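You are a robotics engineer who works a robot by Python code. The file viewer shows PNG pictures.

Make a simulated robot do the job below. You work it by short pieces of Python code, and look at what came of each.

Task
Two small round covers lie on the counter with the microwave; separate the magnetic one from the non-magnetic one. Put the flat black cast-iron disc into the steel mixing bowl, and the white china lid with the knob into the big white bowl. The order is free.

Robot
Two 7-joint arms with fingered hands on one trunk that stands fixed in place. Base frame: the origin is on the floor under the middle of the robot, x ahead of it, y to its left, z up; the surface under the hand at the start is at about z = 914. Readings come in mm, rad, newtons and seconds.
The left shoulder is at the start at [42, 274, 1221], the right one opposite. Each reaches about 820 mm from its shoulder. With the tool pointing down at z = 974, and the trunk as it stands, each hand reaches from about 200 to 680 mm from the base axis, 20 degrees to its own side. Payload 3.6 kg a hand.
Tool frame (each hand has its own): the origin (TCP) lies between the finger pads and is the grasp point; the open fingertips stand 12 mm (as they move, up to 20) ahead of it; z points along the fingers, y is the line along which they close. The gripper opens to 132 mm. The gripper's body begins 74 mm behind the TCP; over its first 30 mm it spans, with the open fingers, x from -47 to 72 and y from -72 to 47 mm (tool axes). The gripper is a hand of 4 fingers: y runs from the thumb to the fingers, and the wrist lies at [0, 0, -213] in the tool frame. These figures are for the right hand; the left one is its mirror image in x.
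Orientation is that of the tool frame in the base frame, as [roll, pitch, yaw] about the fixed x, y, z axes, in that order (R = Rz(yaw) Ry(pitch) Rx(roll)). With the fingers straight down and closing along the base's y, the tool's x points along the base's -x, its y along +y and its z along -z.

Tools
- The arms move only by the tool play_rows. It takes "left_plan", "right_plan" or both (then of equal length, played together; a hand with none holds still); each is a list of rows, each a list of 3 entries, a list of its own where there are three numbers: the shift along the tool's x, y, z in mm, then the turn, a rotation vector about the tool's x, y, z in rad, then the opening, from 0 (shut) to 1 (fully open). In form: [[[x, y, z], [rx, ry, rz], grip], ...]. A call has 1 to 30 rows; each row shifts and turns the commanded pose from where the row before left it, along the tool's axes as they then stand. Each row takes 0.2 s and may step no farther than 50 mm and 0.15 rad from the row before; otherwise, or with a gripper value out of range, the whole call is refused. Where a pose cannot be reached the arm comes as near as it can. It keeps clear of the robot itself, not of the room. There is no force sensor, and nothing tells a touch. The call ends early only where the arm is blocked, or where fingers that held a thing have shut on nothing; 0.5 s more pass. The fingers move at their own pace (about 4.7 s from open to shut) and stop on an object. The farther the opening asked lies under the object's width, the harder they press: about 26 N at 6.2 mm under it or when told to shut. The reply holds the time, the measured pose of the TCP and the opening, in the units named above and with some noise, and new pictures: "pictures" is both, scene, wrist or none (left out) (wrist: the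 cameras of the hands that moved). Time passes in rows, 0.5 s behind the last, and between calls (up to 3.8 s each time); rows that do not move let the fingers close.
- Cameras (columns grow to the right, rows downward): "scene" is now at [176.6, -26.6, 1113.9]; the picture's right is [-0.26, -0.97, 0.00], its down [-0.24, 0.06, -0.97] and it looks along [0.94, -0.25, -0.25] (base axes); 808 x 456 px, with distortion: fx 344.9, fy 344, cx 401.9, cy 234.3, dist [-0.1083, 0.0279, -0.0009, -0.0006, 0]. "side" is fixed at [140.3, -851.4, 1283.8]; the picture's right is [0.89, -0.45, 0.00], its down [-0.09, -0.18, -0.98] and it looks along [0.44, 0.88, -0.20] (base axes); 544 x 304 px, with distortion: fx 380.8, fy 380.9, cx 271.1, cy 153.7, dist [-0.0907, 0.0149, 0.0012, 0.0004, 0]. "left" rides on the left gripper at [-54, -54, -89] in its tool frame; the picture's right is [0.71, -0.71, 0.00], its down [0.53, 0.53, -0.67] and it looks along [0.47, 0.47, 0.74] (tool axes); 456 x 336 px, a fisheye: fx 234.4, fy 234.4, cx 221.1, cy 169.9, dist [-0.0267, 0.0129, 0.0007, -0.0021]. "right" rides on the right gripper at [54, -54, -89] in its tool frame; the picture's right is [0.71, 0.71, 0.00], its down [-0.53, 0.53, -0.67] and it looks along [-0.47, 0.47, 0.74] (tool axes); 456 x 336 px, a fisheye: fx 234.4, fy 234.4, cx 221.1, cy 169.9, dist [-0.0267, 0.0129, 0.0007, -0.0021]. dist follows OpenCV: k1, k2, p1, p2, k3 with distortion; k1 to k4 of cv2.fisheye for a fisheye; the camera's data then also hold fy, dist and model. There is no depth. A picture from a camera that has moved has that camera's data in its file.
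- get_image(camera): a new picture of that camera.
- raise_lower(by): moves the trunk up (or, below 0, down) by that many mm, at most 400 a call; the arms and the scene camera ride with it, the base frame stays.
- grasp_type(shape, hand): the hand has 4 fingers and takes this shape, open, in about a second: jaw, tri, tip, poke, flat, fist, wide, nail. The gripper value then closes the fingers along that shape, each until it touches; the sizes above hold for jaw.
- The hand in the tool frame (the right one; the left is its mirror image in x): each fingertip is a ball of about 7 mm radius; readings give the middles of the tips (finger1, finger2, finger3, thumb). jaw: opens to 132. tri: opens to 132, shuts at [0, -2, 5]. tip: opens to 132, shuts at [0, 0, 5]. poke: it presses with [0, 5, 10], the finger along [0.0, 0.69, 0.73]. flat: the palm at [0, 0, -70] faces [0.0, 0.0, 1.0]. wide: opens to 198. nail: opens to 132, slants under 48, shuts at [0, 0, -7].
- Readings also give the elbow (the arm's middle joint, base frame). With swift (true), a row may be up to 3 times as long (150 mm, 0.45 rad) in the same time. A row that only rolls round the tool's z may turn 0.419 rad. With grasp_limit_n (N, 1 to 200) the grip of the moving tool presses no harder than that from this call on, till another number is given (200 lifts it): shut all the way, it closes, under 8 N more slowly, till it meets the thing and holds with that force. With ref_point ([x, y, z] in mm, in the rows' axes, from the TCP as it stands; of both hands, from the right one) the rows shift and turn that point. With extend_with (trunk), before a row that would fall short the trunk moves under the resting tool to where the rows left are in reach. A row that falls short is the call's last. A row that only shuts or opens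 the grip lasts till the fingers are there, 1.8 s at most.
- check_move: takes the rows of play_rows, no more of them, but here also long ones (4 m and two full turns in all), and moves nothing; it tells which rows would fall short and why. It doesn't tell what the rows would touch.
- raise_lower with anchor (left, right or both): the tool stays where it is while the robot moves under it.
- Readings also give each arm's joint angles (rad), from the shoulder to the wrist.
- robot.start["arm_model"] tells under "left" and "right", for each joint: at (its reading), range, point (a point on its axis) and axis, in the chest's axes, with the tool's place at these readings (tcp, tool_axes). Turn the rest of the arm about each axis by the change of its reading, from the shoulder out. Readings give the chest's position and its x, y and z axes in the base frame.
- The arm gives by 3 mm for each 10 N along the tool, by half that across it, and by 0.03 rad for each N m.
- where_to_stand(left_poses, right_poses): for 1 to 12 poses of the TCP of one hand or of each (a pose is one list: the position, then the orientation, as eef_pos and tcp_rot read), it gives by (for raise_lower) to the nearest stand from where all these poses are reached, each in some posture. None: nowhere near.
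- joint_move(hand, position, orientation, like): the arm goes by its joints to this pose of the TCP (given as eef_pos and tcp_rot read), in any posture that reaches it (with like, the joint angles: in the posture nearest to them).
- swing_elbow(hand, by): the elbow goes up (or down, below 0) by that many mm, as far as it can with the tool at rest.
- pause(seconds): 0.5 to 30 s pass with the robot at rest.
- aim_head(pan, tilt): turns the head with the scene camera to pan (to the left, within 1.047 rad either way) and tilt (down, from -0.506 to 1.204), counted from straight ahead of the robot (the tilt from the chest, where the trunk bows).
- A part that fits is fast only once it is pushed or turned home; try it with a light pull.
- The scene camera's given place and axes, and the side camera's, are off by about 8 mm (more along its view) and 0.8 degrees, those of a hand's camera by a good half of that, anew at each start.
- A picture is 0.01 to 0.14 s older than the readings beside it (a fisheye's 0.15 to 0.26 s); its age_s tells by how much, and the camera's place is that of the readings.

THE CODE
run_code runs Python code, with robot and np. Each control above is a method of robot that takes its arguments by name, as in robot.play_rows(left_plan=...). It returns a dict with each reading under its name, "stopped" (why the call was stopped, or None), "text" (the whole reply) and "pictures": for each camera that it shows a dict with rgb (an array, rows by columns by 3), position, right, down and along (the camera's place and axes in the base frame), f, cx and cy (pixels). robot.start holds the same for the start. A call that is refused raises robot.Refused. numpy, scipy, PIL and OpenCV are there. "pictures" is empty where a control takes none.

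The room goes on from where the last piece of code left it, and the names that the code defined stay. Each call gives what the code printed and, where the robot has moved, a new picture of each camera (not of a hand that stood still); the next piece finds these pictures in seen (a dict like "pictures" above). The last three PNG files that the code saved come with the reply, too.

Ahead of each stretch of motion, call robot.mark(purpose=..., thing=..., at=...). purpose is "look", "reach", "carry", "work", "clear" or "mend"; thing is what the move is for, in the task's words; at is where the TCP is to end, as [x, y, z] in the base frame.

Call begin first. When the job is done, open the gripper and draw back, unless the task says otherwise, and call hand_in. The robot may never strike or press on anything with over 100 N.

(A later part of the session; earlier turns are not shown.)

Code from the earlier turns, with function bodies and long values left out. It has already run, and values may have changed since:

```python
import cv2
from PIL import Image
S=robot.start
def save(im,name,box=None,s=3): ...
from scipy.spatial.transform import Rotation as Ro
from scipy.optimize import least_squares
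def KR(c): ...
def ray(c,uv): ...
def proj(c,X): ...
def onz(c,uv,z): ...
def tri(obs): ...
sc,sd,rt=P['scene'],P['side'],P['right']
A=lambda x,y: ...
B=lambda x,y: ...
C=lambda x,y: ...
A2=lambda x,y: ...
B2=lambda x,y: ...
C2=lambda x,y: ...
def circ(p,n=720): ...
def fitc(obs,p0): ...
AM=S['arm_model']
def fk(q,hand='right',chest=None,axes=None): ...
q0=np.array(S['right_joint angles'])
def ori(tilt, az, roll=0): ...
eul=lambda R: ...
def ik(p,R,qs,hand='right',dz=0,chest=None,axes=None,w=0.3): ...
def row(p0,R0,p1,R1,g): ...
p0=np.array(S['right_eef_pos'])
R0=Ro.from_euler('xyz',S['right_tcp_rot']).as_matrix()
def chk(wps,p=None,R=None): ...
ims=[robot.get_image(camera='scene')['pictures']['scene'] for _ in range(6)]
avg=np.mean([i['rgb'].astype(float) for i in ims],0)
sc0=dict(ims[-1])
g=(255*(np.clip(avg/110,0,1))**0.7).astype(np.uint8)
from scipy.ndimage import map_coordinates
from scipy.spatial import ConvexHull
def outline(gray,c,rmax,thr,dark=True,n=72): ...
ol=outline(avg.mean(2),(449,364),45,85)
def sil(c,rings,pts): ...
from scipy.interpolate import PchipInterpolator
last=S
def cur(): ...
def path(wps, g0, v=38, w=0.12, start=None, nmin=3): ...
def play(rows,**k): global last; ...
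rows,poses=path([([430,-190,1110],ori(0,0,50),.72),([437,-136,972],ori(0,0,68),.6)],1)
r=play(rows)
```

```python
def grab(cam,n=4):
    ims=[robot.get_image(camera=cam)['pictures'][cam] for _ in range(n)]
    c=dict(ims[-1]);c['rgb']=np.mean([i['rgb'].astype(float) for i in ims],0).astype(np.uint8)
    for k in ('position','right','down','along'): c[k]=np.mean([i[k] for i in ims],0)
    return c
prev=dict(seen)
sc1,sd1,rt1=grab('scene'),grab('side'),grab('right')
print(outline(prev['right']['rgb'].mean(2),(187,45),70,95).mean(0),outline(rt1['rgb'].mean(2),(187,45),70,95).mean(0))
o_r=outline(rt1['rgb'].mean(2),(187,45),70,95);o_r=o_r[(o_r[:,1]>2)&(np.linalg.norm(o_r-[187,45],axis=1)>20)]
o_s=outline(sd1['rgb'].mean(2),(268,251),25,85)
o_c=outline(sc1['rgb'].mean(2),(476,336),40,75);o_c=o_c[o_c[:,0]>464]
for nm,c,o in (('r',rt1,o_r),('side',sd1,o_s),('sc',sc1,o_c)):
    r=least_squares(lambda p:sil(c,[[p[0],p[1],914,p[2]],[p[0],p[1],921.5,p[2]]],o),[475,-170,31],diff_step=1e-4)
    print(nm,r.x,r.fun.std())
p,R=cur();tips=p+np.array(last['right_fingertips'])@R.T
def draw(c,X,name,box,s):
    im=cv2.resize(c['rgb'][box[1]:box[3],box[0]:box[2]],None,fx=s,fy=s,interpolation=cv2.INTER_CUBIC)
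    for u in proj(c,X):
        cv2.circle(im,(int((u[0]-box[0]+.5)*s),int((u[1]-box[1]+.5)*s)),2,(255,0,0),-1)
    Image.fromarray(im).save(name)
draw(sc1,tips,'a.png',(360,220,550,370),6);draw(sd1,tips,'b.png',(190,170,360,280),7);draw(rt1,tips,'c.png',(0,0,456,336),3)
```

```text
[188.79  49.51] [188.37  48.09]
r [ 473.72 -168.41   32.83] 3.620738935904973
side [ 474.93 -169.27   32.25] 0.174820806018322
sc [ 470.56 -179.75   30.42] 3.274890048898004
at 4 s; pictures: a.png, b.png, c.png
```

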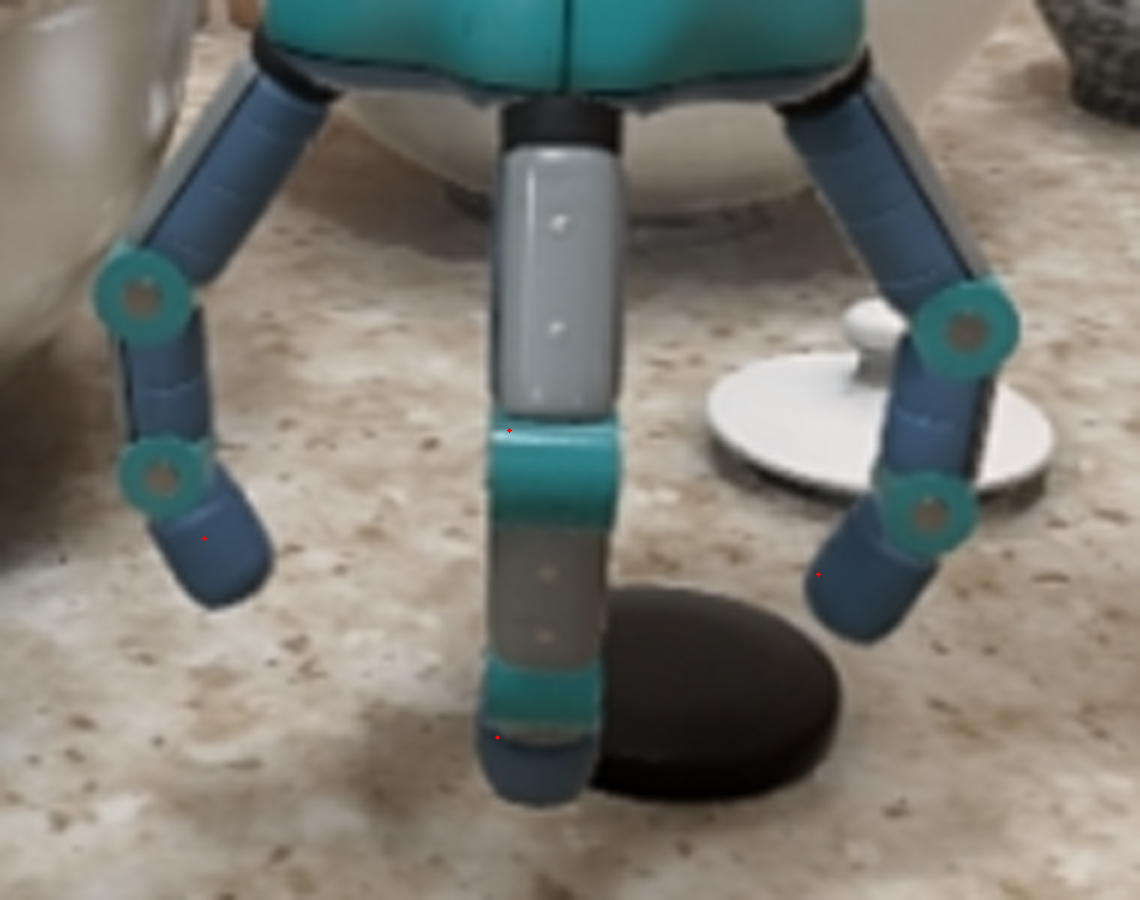

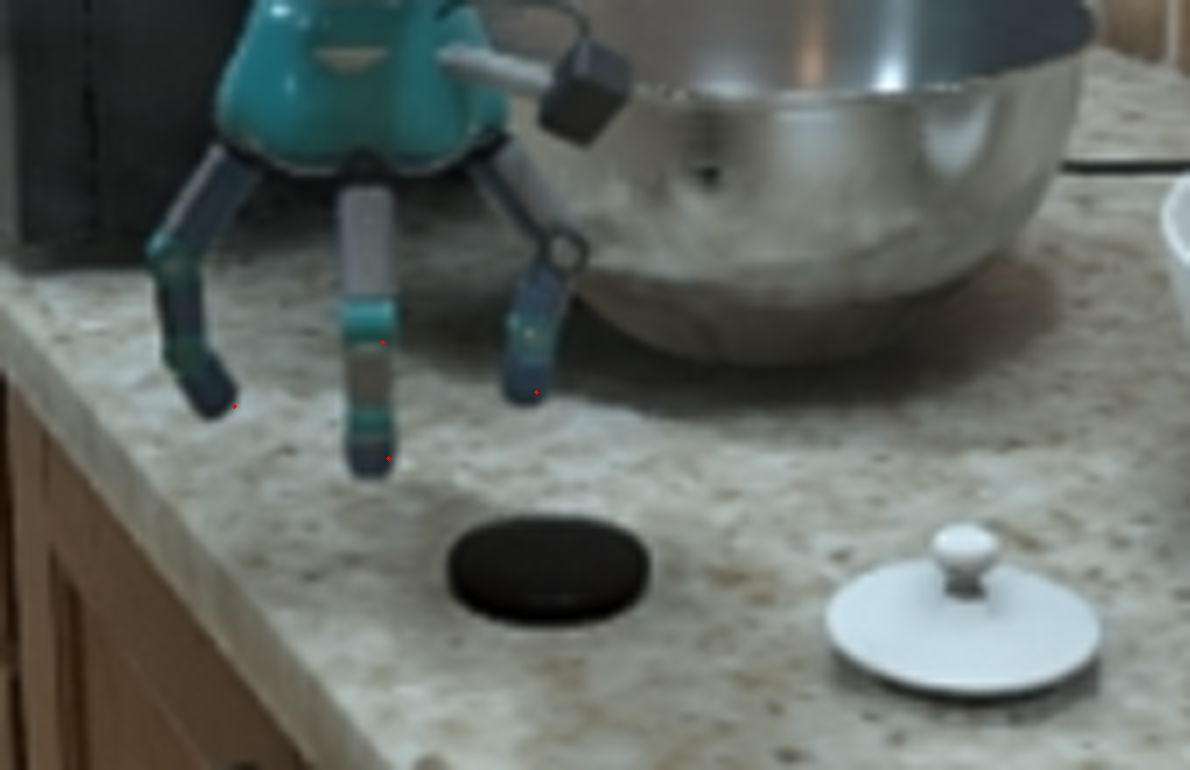

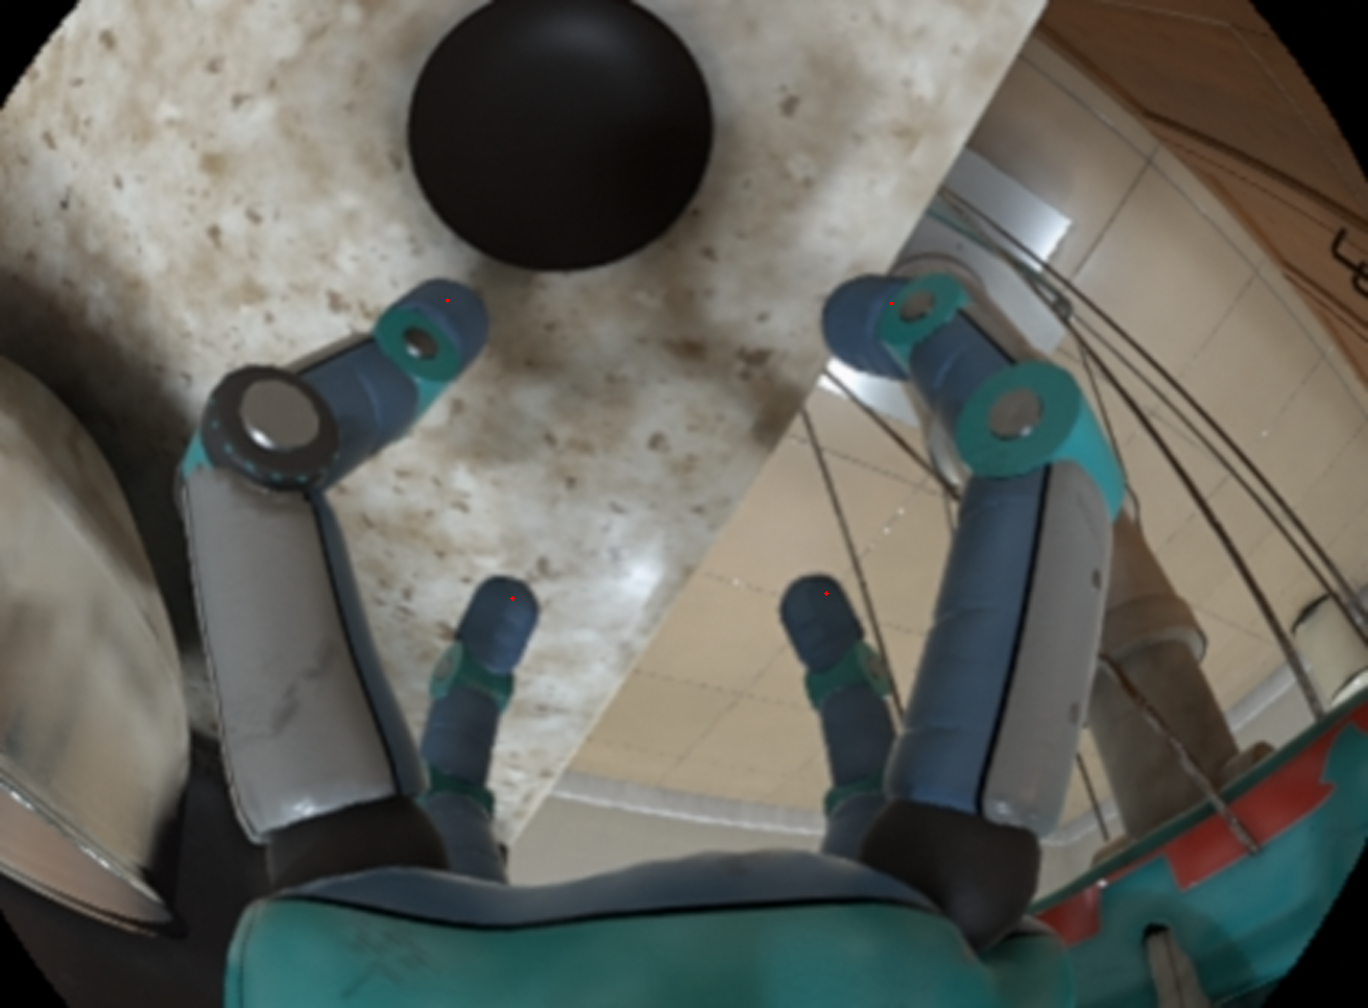

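```python
def U(box,s): return lambda x,y:np.array((box[0]+(x+.5)/s-.5,box[1]+(y+.5)/s-.5))
a_,b_,c_=U((360,220),6),U((190,170),7),U((0,0),3)
def adj(c,e):
    K,R=KR(c);d=dict(c);R2=Ro.from_rotvec(e[3:]/1000).as_matrix()@R
    d['position']=c['position']+R.T@e[:3];d['right'],d['down'],d['along']=R2;return d
o_r=outline(rt1['rgb'][:,:,0].astype(float),(187,50),70,58);o_r=o_r[(o_r[:,1]>2)&(np.linalg.norm(o_r-[187,45],axis=1)>40)]
o_c=outline(sc1['rgb'][:,:,0].astype(float),(476,336),40,80);o_c=o_c[(o_c[:,0]>464)&(np.linalg.norm(o_c-[476,336],axis=1)>10)]
o_s0=outline(sd['rgb'].mean(2),(242,247),25,85);o_r0=outline(rt['rgb'].mean(2),(288,125),25,110)
st_pts=[[A2(*q) for q in [(50,170),(130,132),(270,105),(420,97),(560,105),(655,133),(560,178),(400,203),(270,208),(150,200)]],
 [B2(*q) for q in [(84,120),(150,88),(260,76),(380,88),(468,128),(400,168),(280,178),(160,168)]],
 [C2(*q) for q in [(645,540),(705,445),(830,393),(930,380),(1060,405),(710,630),(850,665),(960,645)]]]
wh_pts=[[A2(*q) for q in [(655,122),(720,103),(850,95),(980,106),(1060,133),(980,156),(860,160),(720,149)]],
 [B2(*q) for q in [(503,243),(560,200),(680,188),(850,208),(992,292),(930,338),(800,349),(600,313)]],
 [C2(*q) for q in [(200,143),(300,145),(420,190),(520,280),(558,380),(510,470),(420,508)]]]
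tips1=tips.copy()
def dsk(x,y,z,r,h): return [[x,y,z,r],[x,y,z+h,r]]
def res(x):
    e1,e2,e3=x[:6],x[6:12],x[12:18];z,r,h=x[18:21];d0=x[21:23];d1=x[23:25];kn=x[25:28];lz=x[28];stb=x[29:33];whb=x[33:37]
    c0=[adj(sc,e1),adj(sd,e2),adj(rt,e3)];c1=[adj(sc1,e1),adj(sd1,e2),adj(rt1,e3)]
    o=[e1/[5,5,8,9,9,9],e2/[5,5,8,9,9,9],e3/[3,3,4,5,5,5],[(z-914)/4]]
    o.append((proj(c1[0],tips1[[2,0,1]])-[a_(224,560),a_(856,591),a_(540,750)]).ravel()/1.2)
    o.append((proj(c1[1],tips1[[1,0,3]])-[b_(214,396),b_(371,452),b_(526,383)]).ravel()/.7)
    o.append((proj(c1[2],tips1)-[c_(870,323),c_(815,607),c_(505,608),c_(447,320)]).ravel()/2)
    for c,pts in zip(c0,(ol[::6],o_s0[::6],o_r0[::6])): o.append(sil(c,dsk(*d0,z,r,h),pts)/.7)
    for c,pts in zip(c1,(o_c[::5],o_s[::6],o_r[::5])): o.append(sil(c,dsk(*d1,z,r,h),pts)/.7)
    for c,u in zip(c0,(A(705,142),B(826,198),C(260,303))): o.append((proj(c,kn)[0]-u)/.5)
    for c,u in zip(c0,(A(700,239),B(823,274),C(265,262))): o.append((proj(c,[kn[0],kn[1],lz])[0]-u)/.8)
    for c,a,b in zip(c0,st_pts,wh_pts): o.append(sil(c,[stb],np.array(a))/1.2);o.append(sil(c,[whb],np.array(b))/.8)
    return np.concatenate(o)
x0=np.r_[np.zeros(18),914,31,7.5,437,-136,474,-171,561,-271,950,926,648,-9,1037,128,770,-297,1015,127]
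def jac(f,x,h=.05):
    return np.array([(f(x+h*e)-f(x-h*e))/(2*h) for e in np.eye(len(x))]).T
ba=least_squares(res,x0,jac=lambda x:jac(res,x),loss='soft_l1',max_nfev=25)
X=ba.x;sg=np.sqrt(np.diag(np.linalg.inv(ba.jac.T@ba.jac)))
print(X[:18].reshape(3,6));print(X[18:]);print(sg[18:]);print(ba.fun.std(),np.abs(ba.fun).max())
E={'scene':X[:6],'side':X[6:12],'right':X[12:18]}
```

```text
[[-3.65 -2.25 -0.15  0.01  6.2  -3.19]
 [ 1.75 -1.14 11.73  6.46 -2.53 -0.59]
 [ 2.   -1.99 -4.56 -5.03 -0.2  -1.92]]
[ 915.19   30.93    7.57  434.24 -133.94  475.99 -175.22  562.12 -270.06
  947.31  923.46  647.65   -7.79 1038.12  128.12  767.3  -296.63 1014.38
  125.12]
[0.78 0.33 0.6  0.74 0.69 0.72 0.69 1.33 1.19 1.17 1.44 2.58 2.02 1.41
 1.14 2.79 2.03 1.57 1.13]
0.5096756785765748 2.5384982297093
at 4 s; pictures: none, as the robot has not moved
```

```python
robot.mark(purpose='reach',thing='flat black cast-iron disc',at=[476,-175,927])
cmd=(np.array([437,-136,972.]),ori(0,0,68))
rows,poses=path([([472,-171,956],ori(0,0,68),.6),([476,-175.5,938],ori(0,0,68),.58)],.6,v=22,start=cmd)
r=play(rows);cmd=poses[-1]
rt2=adj(grab('right'),E['right']);sd2=adj(grab('side'),E['side']);sc2=adj(grab('scene'),E['scene'])
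p,R=cur();tips=p+np.array(last['right_fingertips'])@R.T
ring=np.vstack([circ(a,24) for a in dsk(476,-175.2,915.2,30.9,7.6)])
draw(rt2,np.vstack([tips,ring]),'c.png',(0,0,456,336),3);draw(sc2,np.vstack([tips,ring]),'a.png',(390,240,580,390),6)
```

```text
{'stopped': None, 't': 5.5, 'right_eef_pos': [476.4, -173.4, 939.7], 'right_tcp_rot': [3.141, 0.004, -1.953], 'right_finger_gap': 77.4, 'right_fingertips': [[45.3, 0.0, 4.7], [0.1, 45.1, 4.7], [-45.4, 0.3, 4.6], [-0.4, -45.5, 4.4]], 'right_joint angles': [1.552, 0.84, -1.602, 1.665, -1.471, 1.25, 1.492], 'right_elbow': [326.4, -409.8, 1241.2], 'chest position': [4.1, -0.5, 1192.2]}
at 6 s; pictures: scene, right, side, c.png, a.png
```

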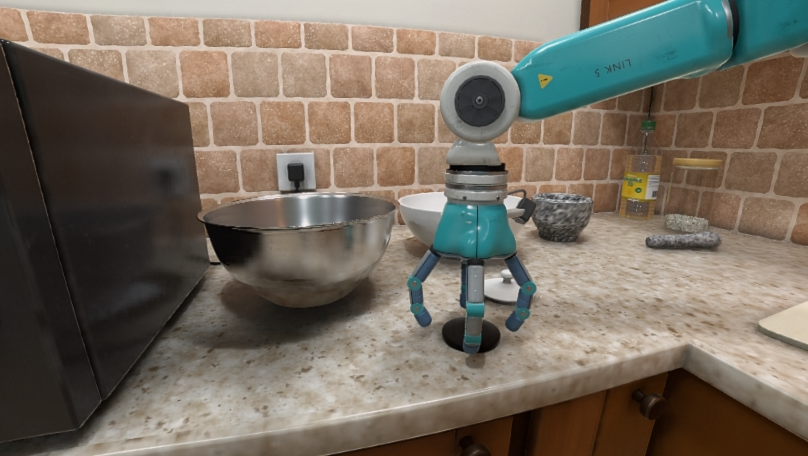

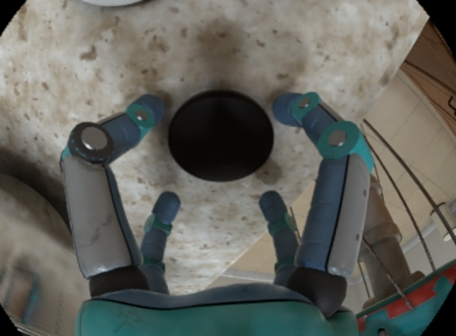

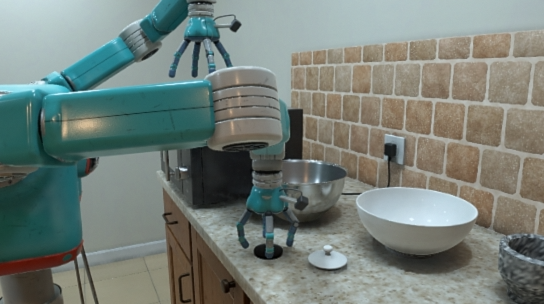

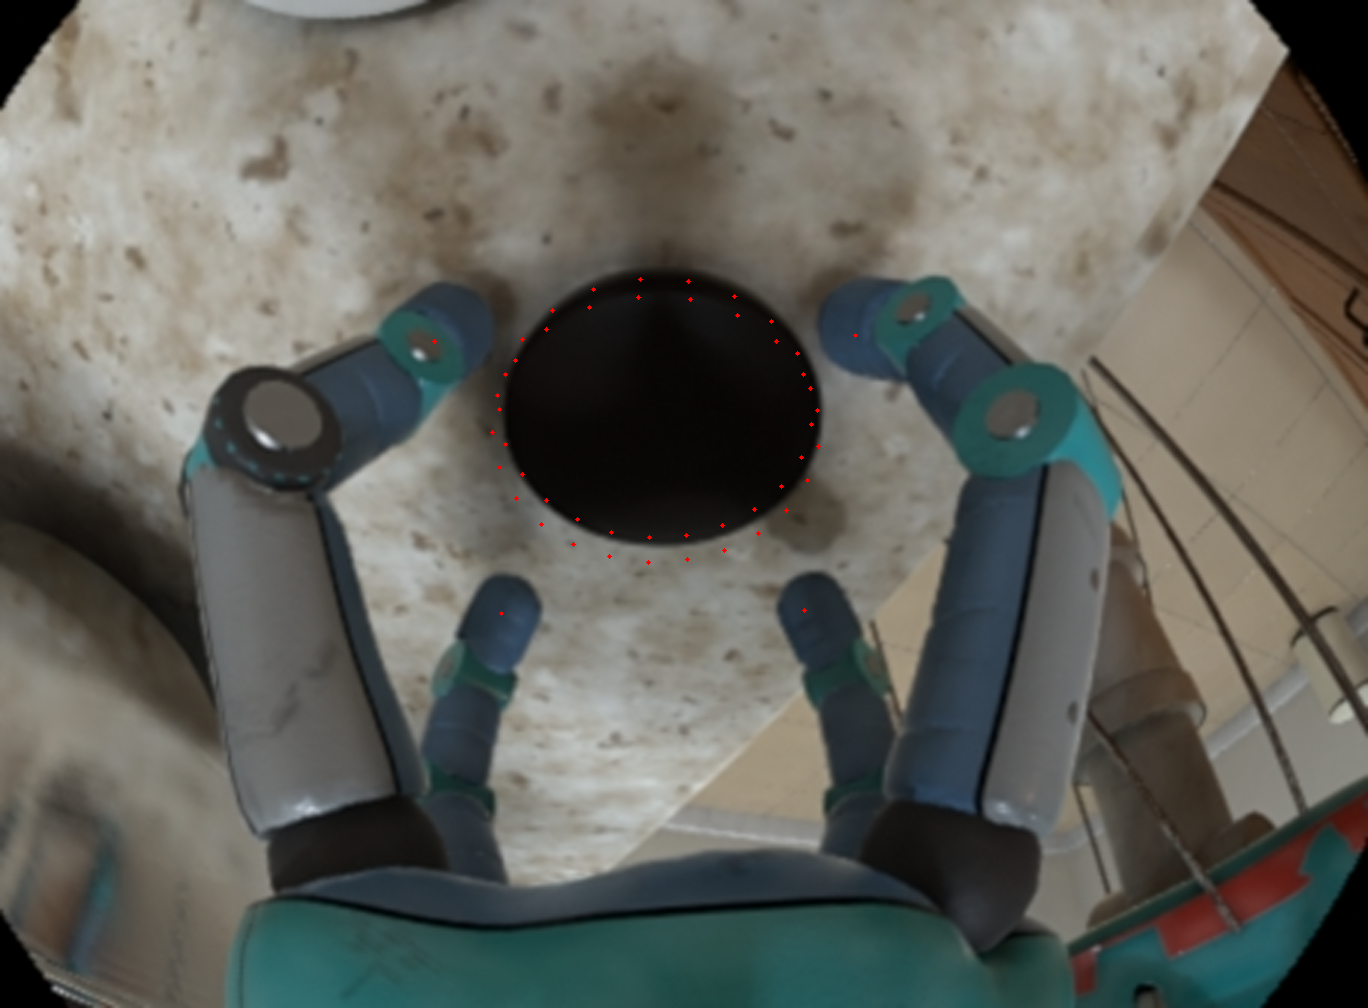

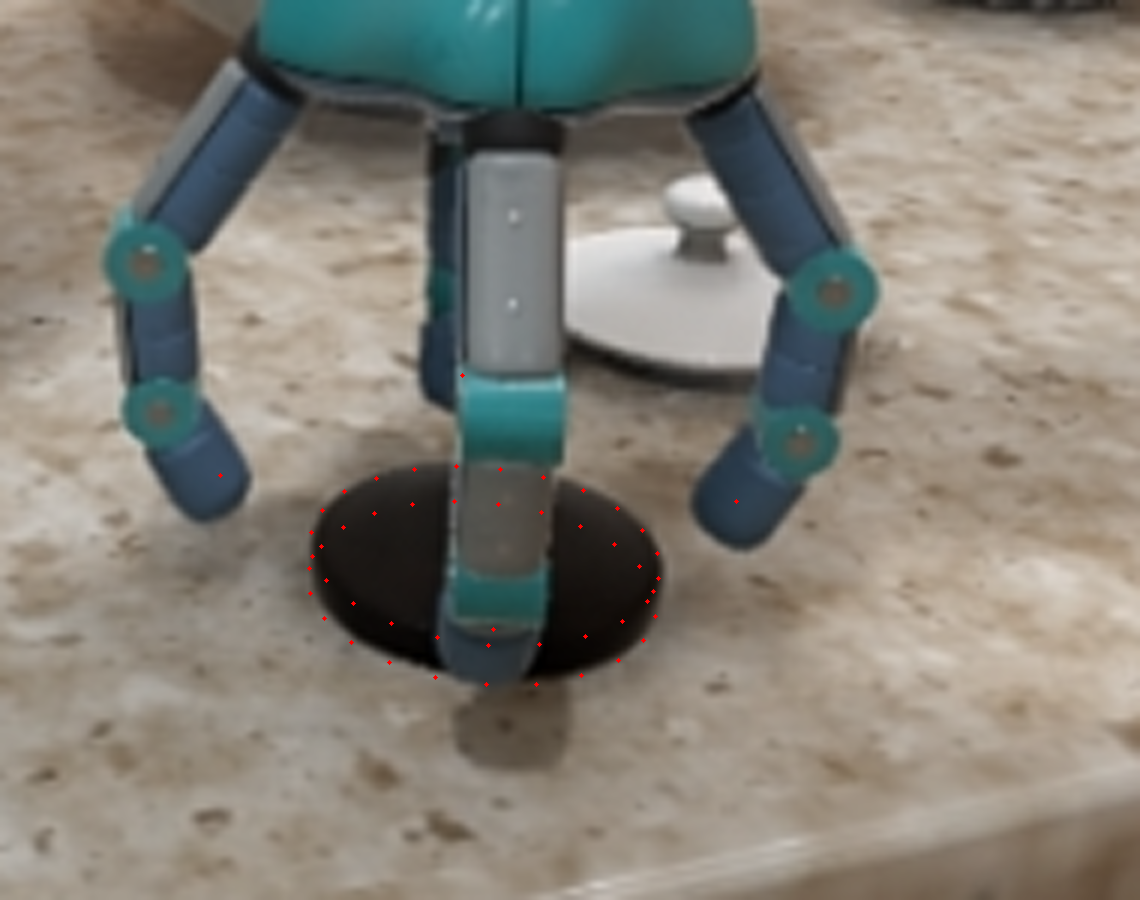

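```python
rows,poses=path([([476,-178.5,924.3],ori(0,0,68),.58)],.58,v=8,start=cmd)
Z=lambda g:[[0,0,0],[0,0,0],g]
r=play(rows+[Z(0)],grasp_limit_n=15);cmd=poses[-1]
sc2=adj(grab('scene'),E['scene'])
p,R=cur();tips=p+np.array(last['right_fingertips'])@R.T;print(tips)
draw(sc2,tips,'a.png',(390,240,580,390),6)
```

```text
{'stopped': None, 't': 8.1, 'right_eef_pos': [476.4, -176.8, 926.5], 'right_tcp_rot': [3.137, 0.003, -1.957], 'right_finger_gap': 57.4, 'right_fingertips': [[36.0, -0.1, 4.7], [0.3, 35.6, 4.9], [-33.7, 0.0, 5.0], [-0.2, -35.0, 5.5]], 'right_joint angles': [1.531, 0.834, -1.613, 1.66, -1.489, 1.234, 1.491], 'right_elbow': [326.7, -408.9, 1233.0], 'chest position': [3.8, -0.6, 1192.2]}
[[ 462.92 -210.16  921.69]
 [ 443.29 -163.65  921.76]
 [ 489.08 -145.56  921.6 ]
 [ 508.88 -189.77  920.84]]
at 8 s; pictures: scene, right, side, a.png
```

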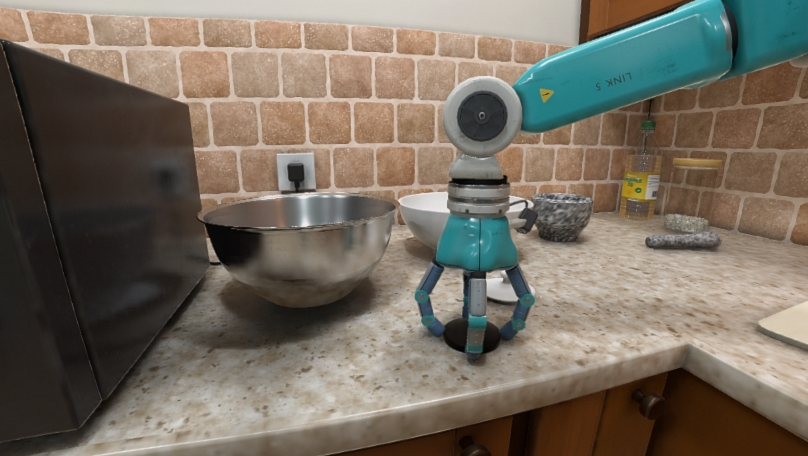

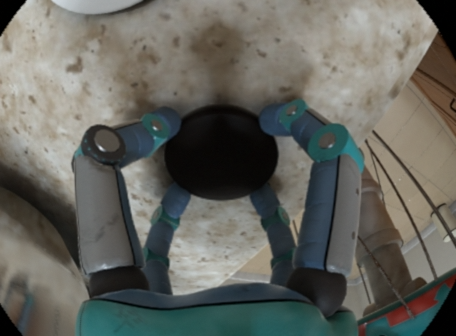

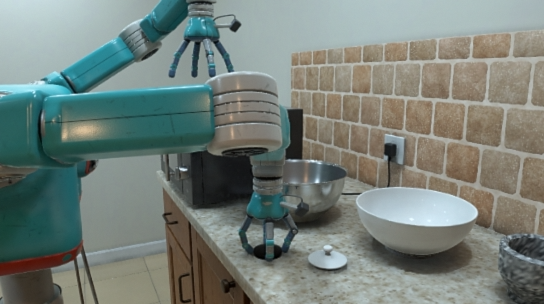

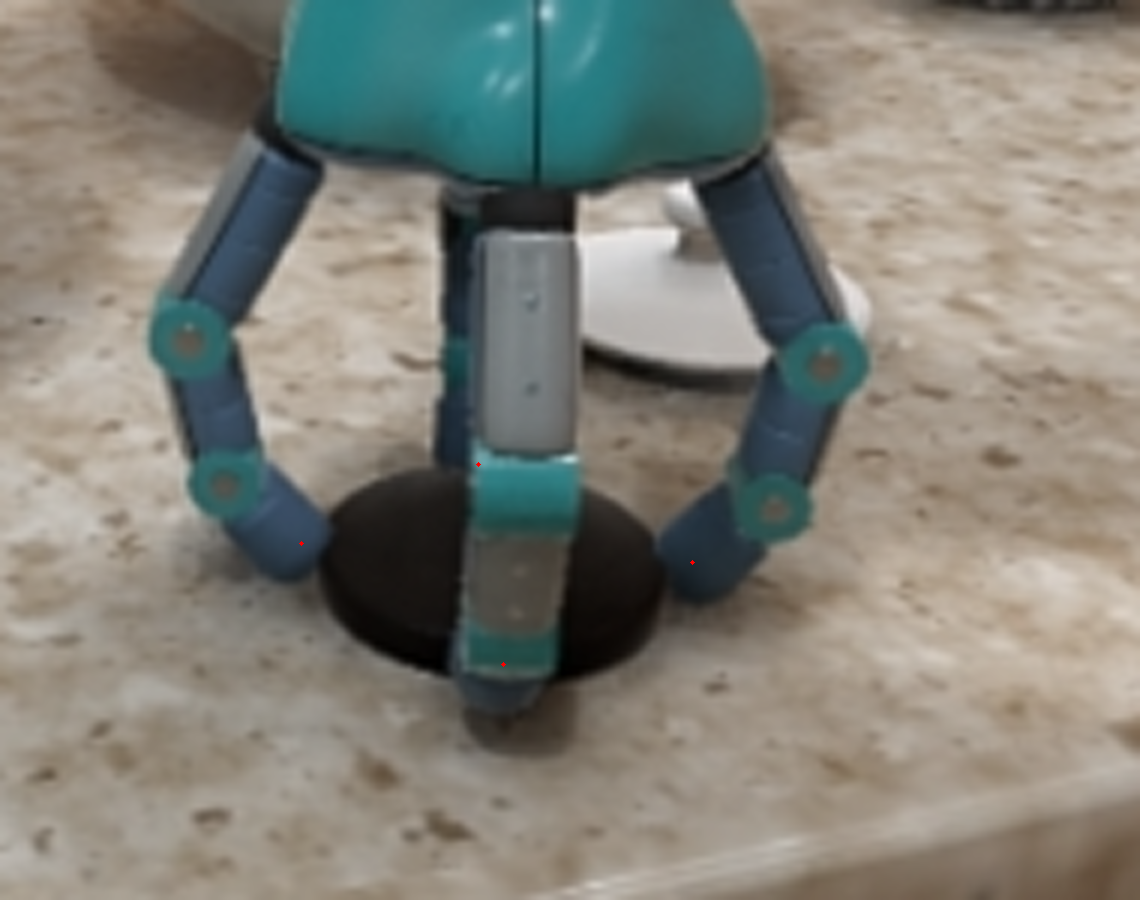

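```python
robot.mark(purpose='carry',thing='flat black cast-iron disc',at=[643,-11,936])
rows,poses=path([([476,-178.5,958],ori(0,0,68),0)],0,v=8,start=cmd)
r=play(rows);cmd=poses[-1]
sc2=adj(grab('scene'),E['scene']);sd2=adj(grab('side'),E['side'])
p,R=cur();tips=p+np.array(last['right_fingertips'])@R.T;print(tips)
draw(sc2,tips,'a.png',(390,220,580,370),6);draw(sd2,tips,'b.png',(220,190,340,275),8)
draw(sc2,np.vstack([circ([647.6,-7.8,1038,128],60),circ([647.6,-7.8,915,55],40)]),'c.png',(180,170,420,330),5)
```

```text
{'stopped': None, 't': 10.0, 'right_eef_pos': [476.3, -177.0, 957.7], 'right_tcp_rot': [3.141, 0.005, -1.956], 'right_finger_gap': 57.1, 'right_fingertips': [[36.0, -0.1, 4.7], [0.3, 35.6, 4.9], [-33.7, 0.0, 5.0], [-0.2, -35.0, 5.5]], 'right_joint angles': [1.576, 0.866, -1.581, 1.682, -1.445, 1.281, 1.485], 'right_elbow': [322.3, -412.7, 1250.0], 'chest position': [4.2, -0.6, 1192.2]}
[[ 462.87 -210.38  952.82]
 [ 443.2  -163.88  952.82]
 [ 488.97 -145.75  952.87]
 [ 508.82 -189.94  952.18]]
at 10 s; pictures: scene, right, side, a.png, b.png, c.png
```

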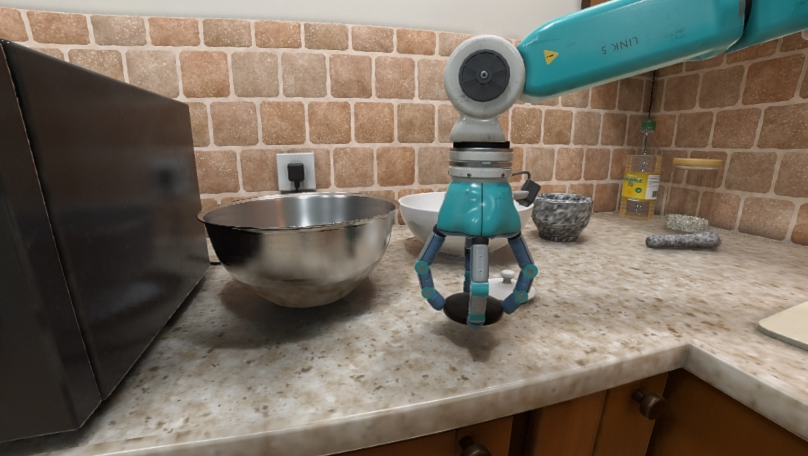

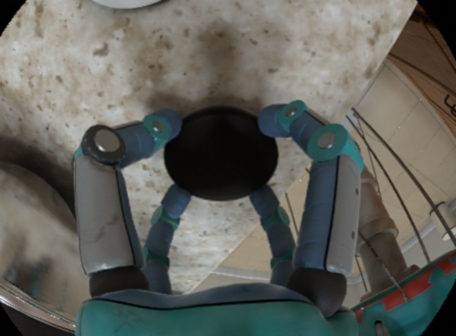

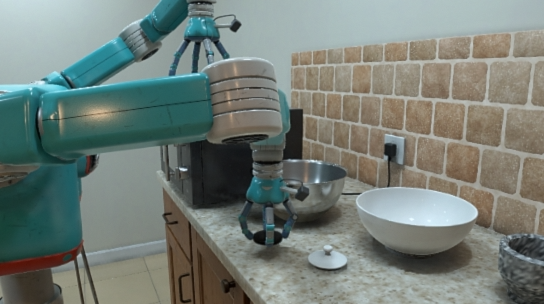

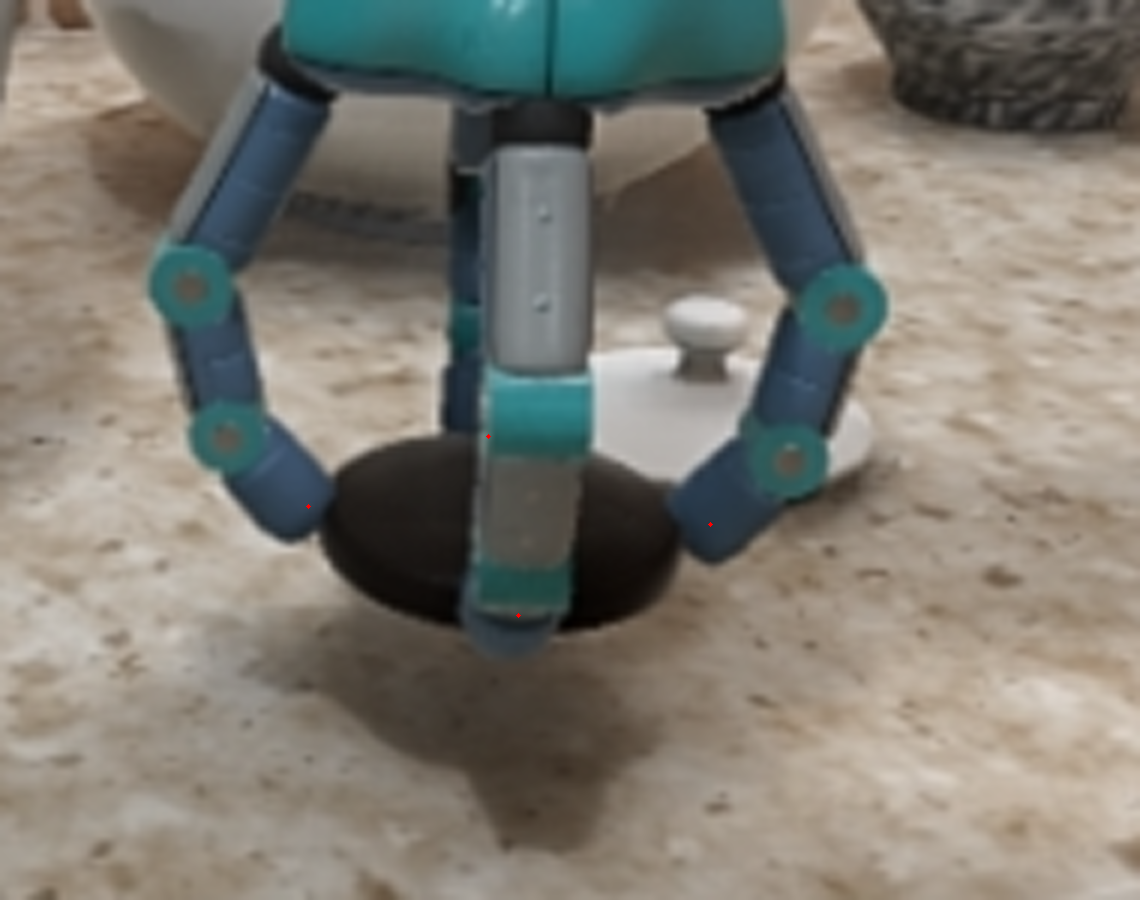

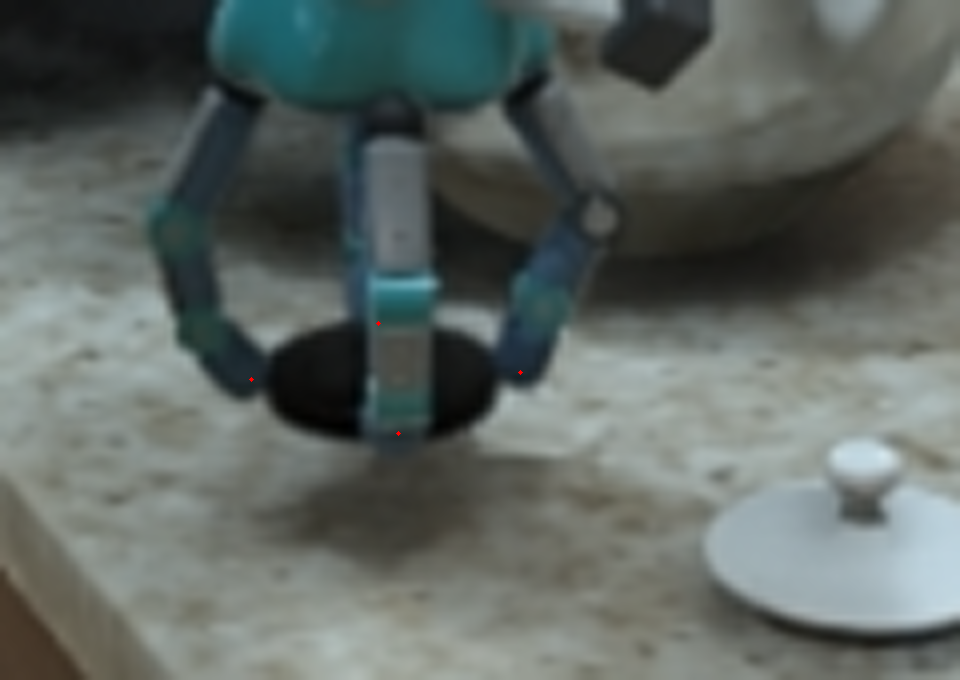

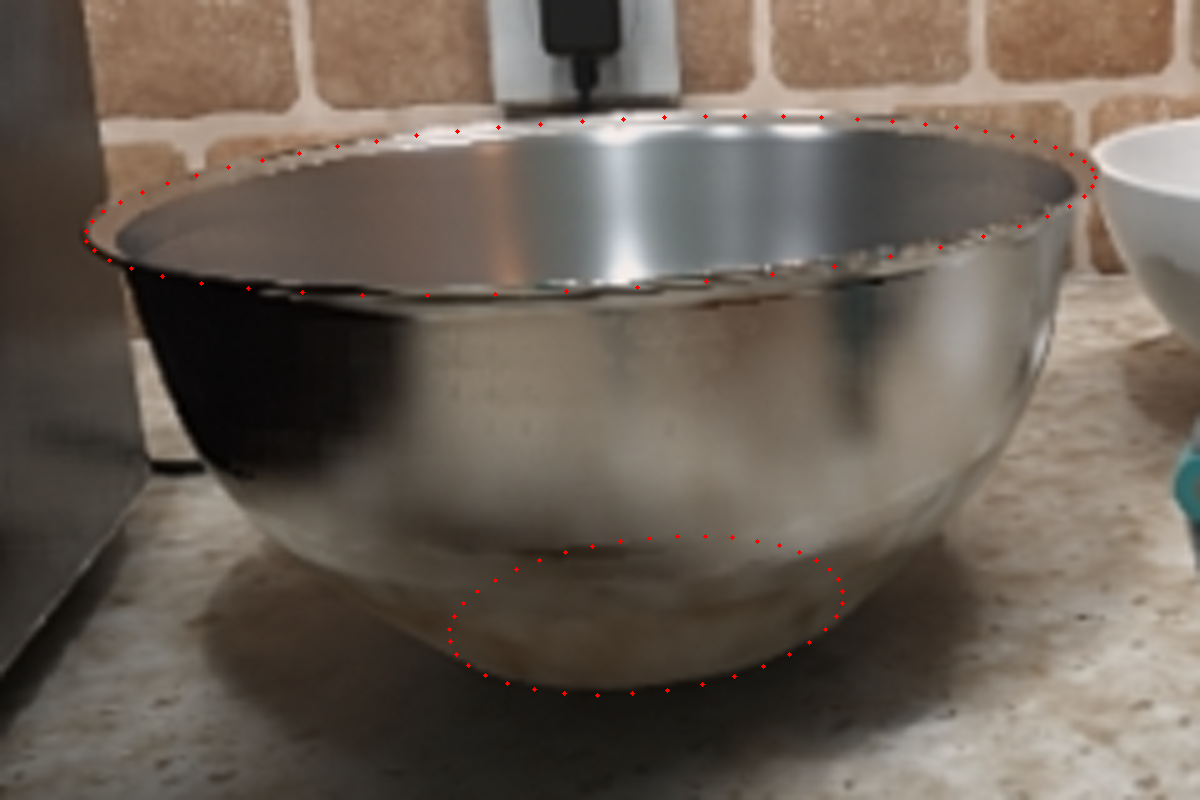

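```python
def handpts(rt):
    o=[]
    k1=40+0.45*rt;k2=rt+14
    for d in ([1,0],[0,1],[-1,0],[0,-1]):
        ch=np.array([[rt,5],[k2,-8],[k1,-33],[36,-72],[36,-100]])
        for a,b in zip(ch[:-1],ch[1:]):
            for s in np.linspace(0,1,4):
                q=a+(b-a)*s;o.append([d[0]*q[0],d[1]*q[0],q[1],7.5 if q[1]>-10 else 10])
    o+=[[54,-54,-95,20],[0,0,-114,42],[0,0,-150,35],[0,0,-213,60]]
    return np.array(o)
def clear(poses,c,prof,rt):
    H=handpts(rt);pr=np.vstack([np.linspace(a,b,20) for a,b in zip(prof[:-1],prof[1:])]);o=[]
    for p,R in poses:
        W=p+H[:,:3]@R.T;rz=np.c_[np.linalg.norm(W[:,:2]-c,axis=1),W[:,2]]
        o.append((np.linalg.norm(rz[:,None]-pr[None],axis=2).min(1)-H[:,3]).min())
    return np.round(o)
SC=np.array([647.6,-7.8]);SP=np.array([[0,917],[50,917],[80,942],[103,972],[115,1005],[120,1038],[129,1038]])
rows,poses=path([([488,-166,1035],ori(3,23,68),0,26),([540,-114,1082],ori(10,23,68),0,30),([612,-40,1080],ori(18,23,68),0,30),([641,-13,1020],ori(18,23,68),0,28),([644,-11,952],ori(17,23,68),0,22)],0,start=cmd)
cl=clear(poses,SC,SP,36);t=robot.check_move(right_plan=rows)['text'];print(len(rows),cl,t)
if cl.min()>10 and t.startswith('every'):
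    r=play(rows);cmd=poses[-1]
    rt2=adj(grab('right'),E['right'])
    draw(rt2,np.vstack([circ([*SC,1038,128],90),circ([*SC,917,52],40)]),'c.png',(0,0,456,336),3)
```

```text
18 [63. 54. 46. 43. 39. 32. 35. 32. 25. 28. 38. 40. 39. 39. 37. 23. 17. 14.] every row is in reach
right fingertips at the last pose, as now bent (base frame): [[633.0, -42.0, 940.0], [613.0, 5.0, 940.0], [657.0, 22.0, 955.0], [677.0, -23.0, 955.0]]
{'stopped': None, 't': 14.0, 'right_eef_pos': [644.3, -9.2, 952.7], 'right_tcp_rot': [-2.927, 0.208, -1.932], 'right_finger_gap': 57.7, 'right_fingertips': [[36.0, -0.1, 4.7], [-0.1, 35.2, 4.9], [-33.7, 0.0, 5.0], [-0.2, -35.0, 5.5]], 'right_joint angles': [1.6, 0.122, -1.491, 0.515, -1.492, 1.143, 1.096], 'right_elbow': [345.2, -194.1, 1192.2], 'chest position': [4.3, -0.6, 1192.2]}
at 14 s; pictures: scene, right, side, c.png
```

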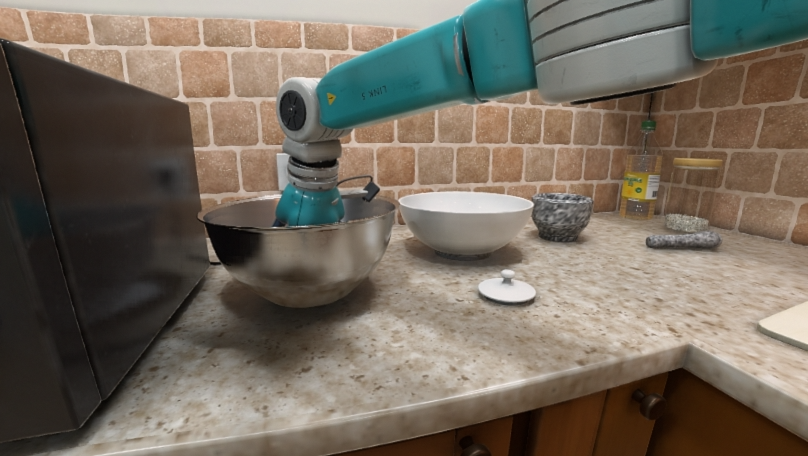

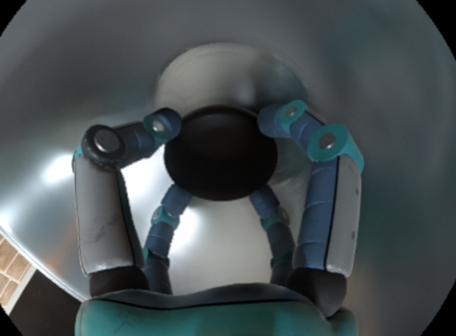

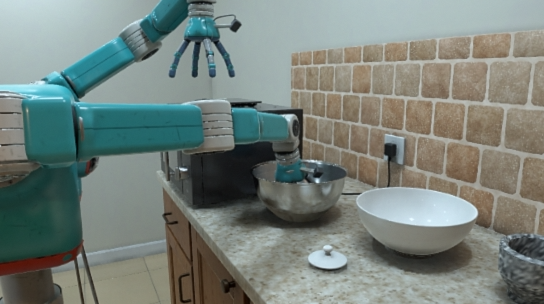

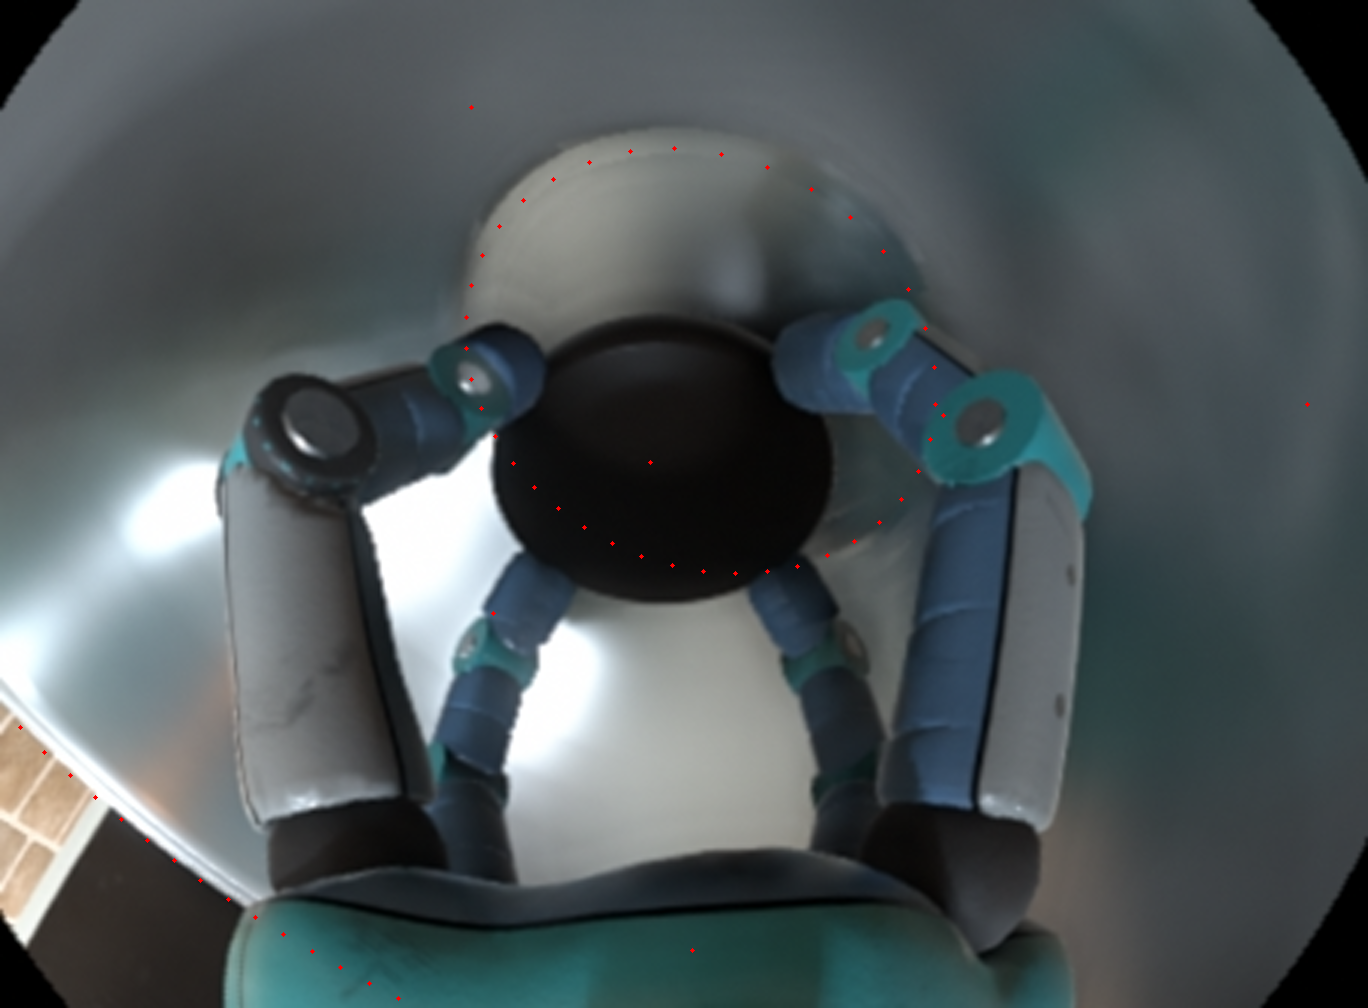

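```python
rows,poses=path([([638,-14,934.3],ori(14.5,23,68),0)],0,v=8,start=cmd)
t=robot.check_move(right_plan=rows)['text'];print(t)
if t.startswith('every'):
    robot.mark(purpose='carry',thing='flat black cast-iron disc',at=[638,-13,935])
    r=play(rows);cmd=poses[-1]
    robot.mark(purpose='clear',thing='flat black cast-iron disc',at=[638,-13,935])
    r=play([Z(.56)])
```

```text
every row is in reach
right fingertips at the last pose, as now bent (base frame): [[626.0, -45.0, 924.0], [607.0, 1.0, 924.0], [651.0, 19.0, 936.0], [671.0, -26.0, 936.0]]
{'stopped': None, 't': 15.5, 'right_eef_pos': [639.1, -11.9, 937.4], 'right_tcp_rot': [-2.96, 0.179, -1.938], 'right_finger_gap': 57.7, 'right_fingertips': [[36.0, -0.1, 4.7], [-0.1, 35.2, 4.9], [-33.7, 0.0, 5.0], [-0.2, -35.0, 5.5]], 'right_joint angles': [1.583, 0.061, -1.482, 0.394, -1.471, 1.176, 1.023], 'right_elbow': [339.2, -177.3, 1183.3], 'chest position': [4.0, -0.5, 1192.2]}
{'stopped': None, 't': 17.0, 'right_eef_pos': [638.2, -13.3, 939.5], 'right_tcp_rot': [-2.96, 0.179, -1.938], 'right_finger_gap': 74.8, 'right_fingertips': [[45.8, -0.6, 5.1], [0.0, 46.0, 4.6], [-42.9, 0.2, 5.1], [0.5, -43.2, 4.8]], 'right_joint angles': [1.587, 0.059, -1.48, 0.391, -1.47, 1.18, 1.021], 'right_elbow': [339.0, -174.4, 1182.3], 'chest position': [3.7, -0.5, 1192.2]}
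at 17 s; pictures: scene, right, side
```

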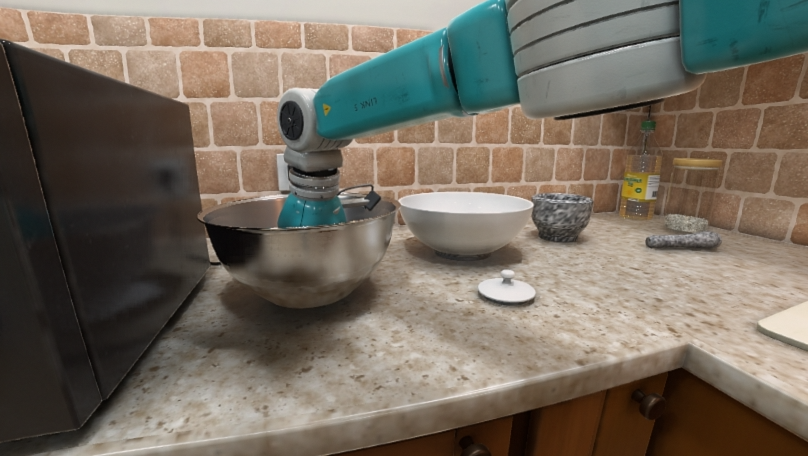

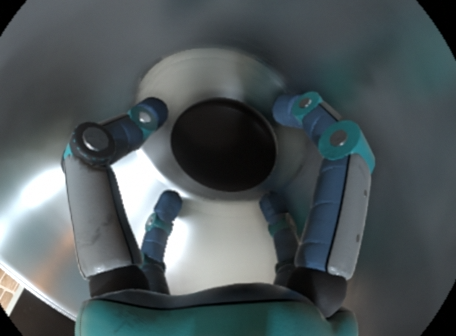

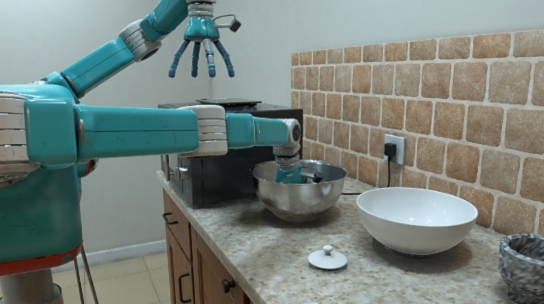

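```python
WC=np.array([767.3,-296.6]);rt0=adj(rt,E['right'])
bp=np.array([C2(*q) for q in [(238,215),(275,280),(330,310),(380,318),(430,295),(448,250),(432,210)]])
f=least_squares(lambda p:sil(rt0,[[*WC,p[0],p[1]]],bp),[925,50],diff_step=1e-4);print('white bottom z,r',f.x,f.fun)
WP=np.array([[0,925],[52,926],[85,947],[110,980],[123,1014]])
RL=ori(32,0,45);G=np.array([562.1,-270.1,946.5])-5*RL[:,2];off=np.array([0,-1.8,-1.7])
rows,poses=path([([638,-14,965],ori(16,23,68),.56,20),([632,-20,1040],ori(19,23,66),.5),([603,-75,1088],ori(23,15,60),.42),([552,-205,1070],ori(29,4,49),.3),(G+off-30*RL[:,2],RL,.25,30)],.56,start=cmd)
cl=clear(poses,SC,SP,44);cw=clear(poses,WC,WP,30);t=robot.check_move(right_plan=rows)['text'];print(len(rows),cl,cw,t)
print(chk([poses[4],poses[8],poses[-1],(G,RL),([575,-272,1060],RL),([700,-290,1075],RL),([750,-297,962],RL)],*cmd))
```

```text
white bottom z,r [929.14  58.37] [-0.49 -0.86 -0.33  0.77  0.77  0.4  -0.44]
16 [ -4.   4.  20.  29.  29.  25.  26.  23.  29.  47.  59.  69.  77.  87.
  95. 100.] [ 95.  97. 105. 125. 147. 148. 139. 124. 111. 102.  95.  85.  76.  71.
  71.  72.] every row is in reach
right fingertips at the last pose, as now bent (base frame): [[519.0, -303.0, 953.0], [519.0, -238.0, 953.0], [572.0, -240.0, 987.0], [572.0, -301.0, 987.0]]
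every row is in reach
right fingertips at the last pose, as now bent (base frame): [[725.0, -328.0, 941.0], [725.0, -263.0, 941.0], [778.0, -265.0, 974.0], [778.0, -326.0, 974.0]]
at 17 s; pictures: scene, side
```

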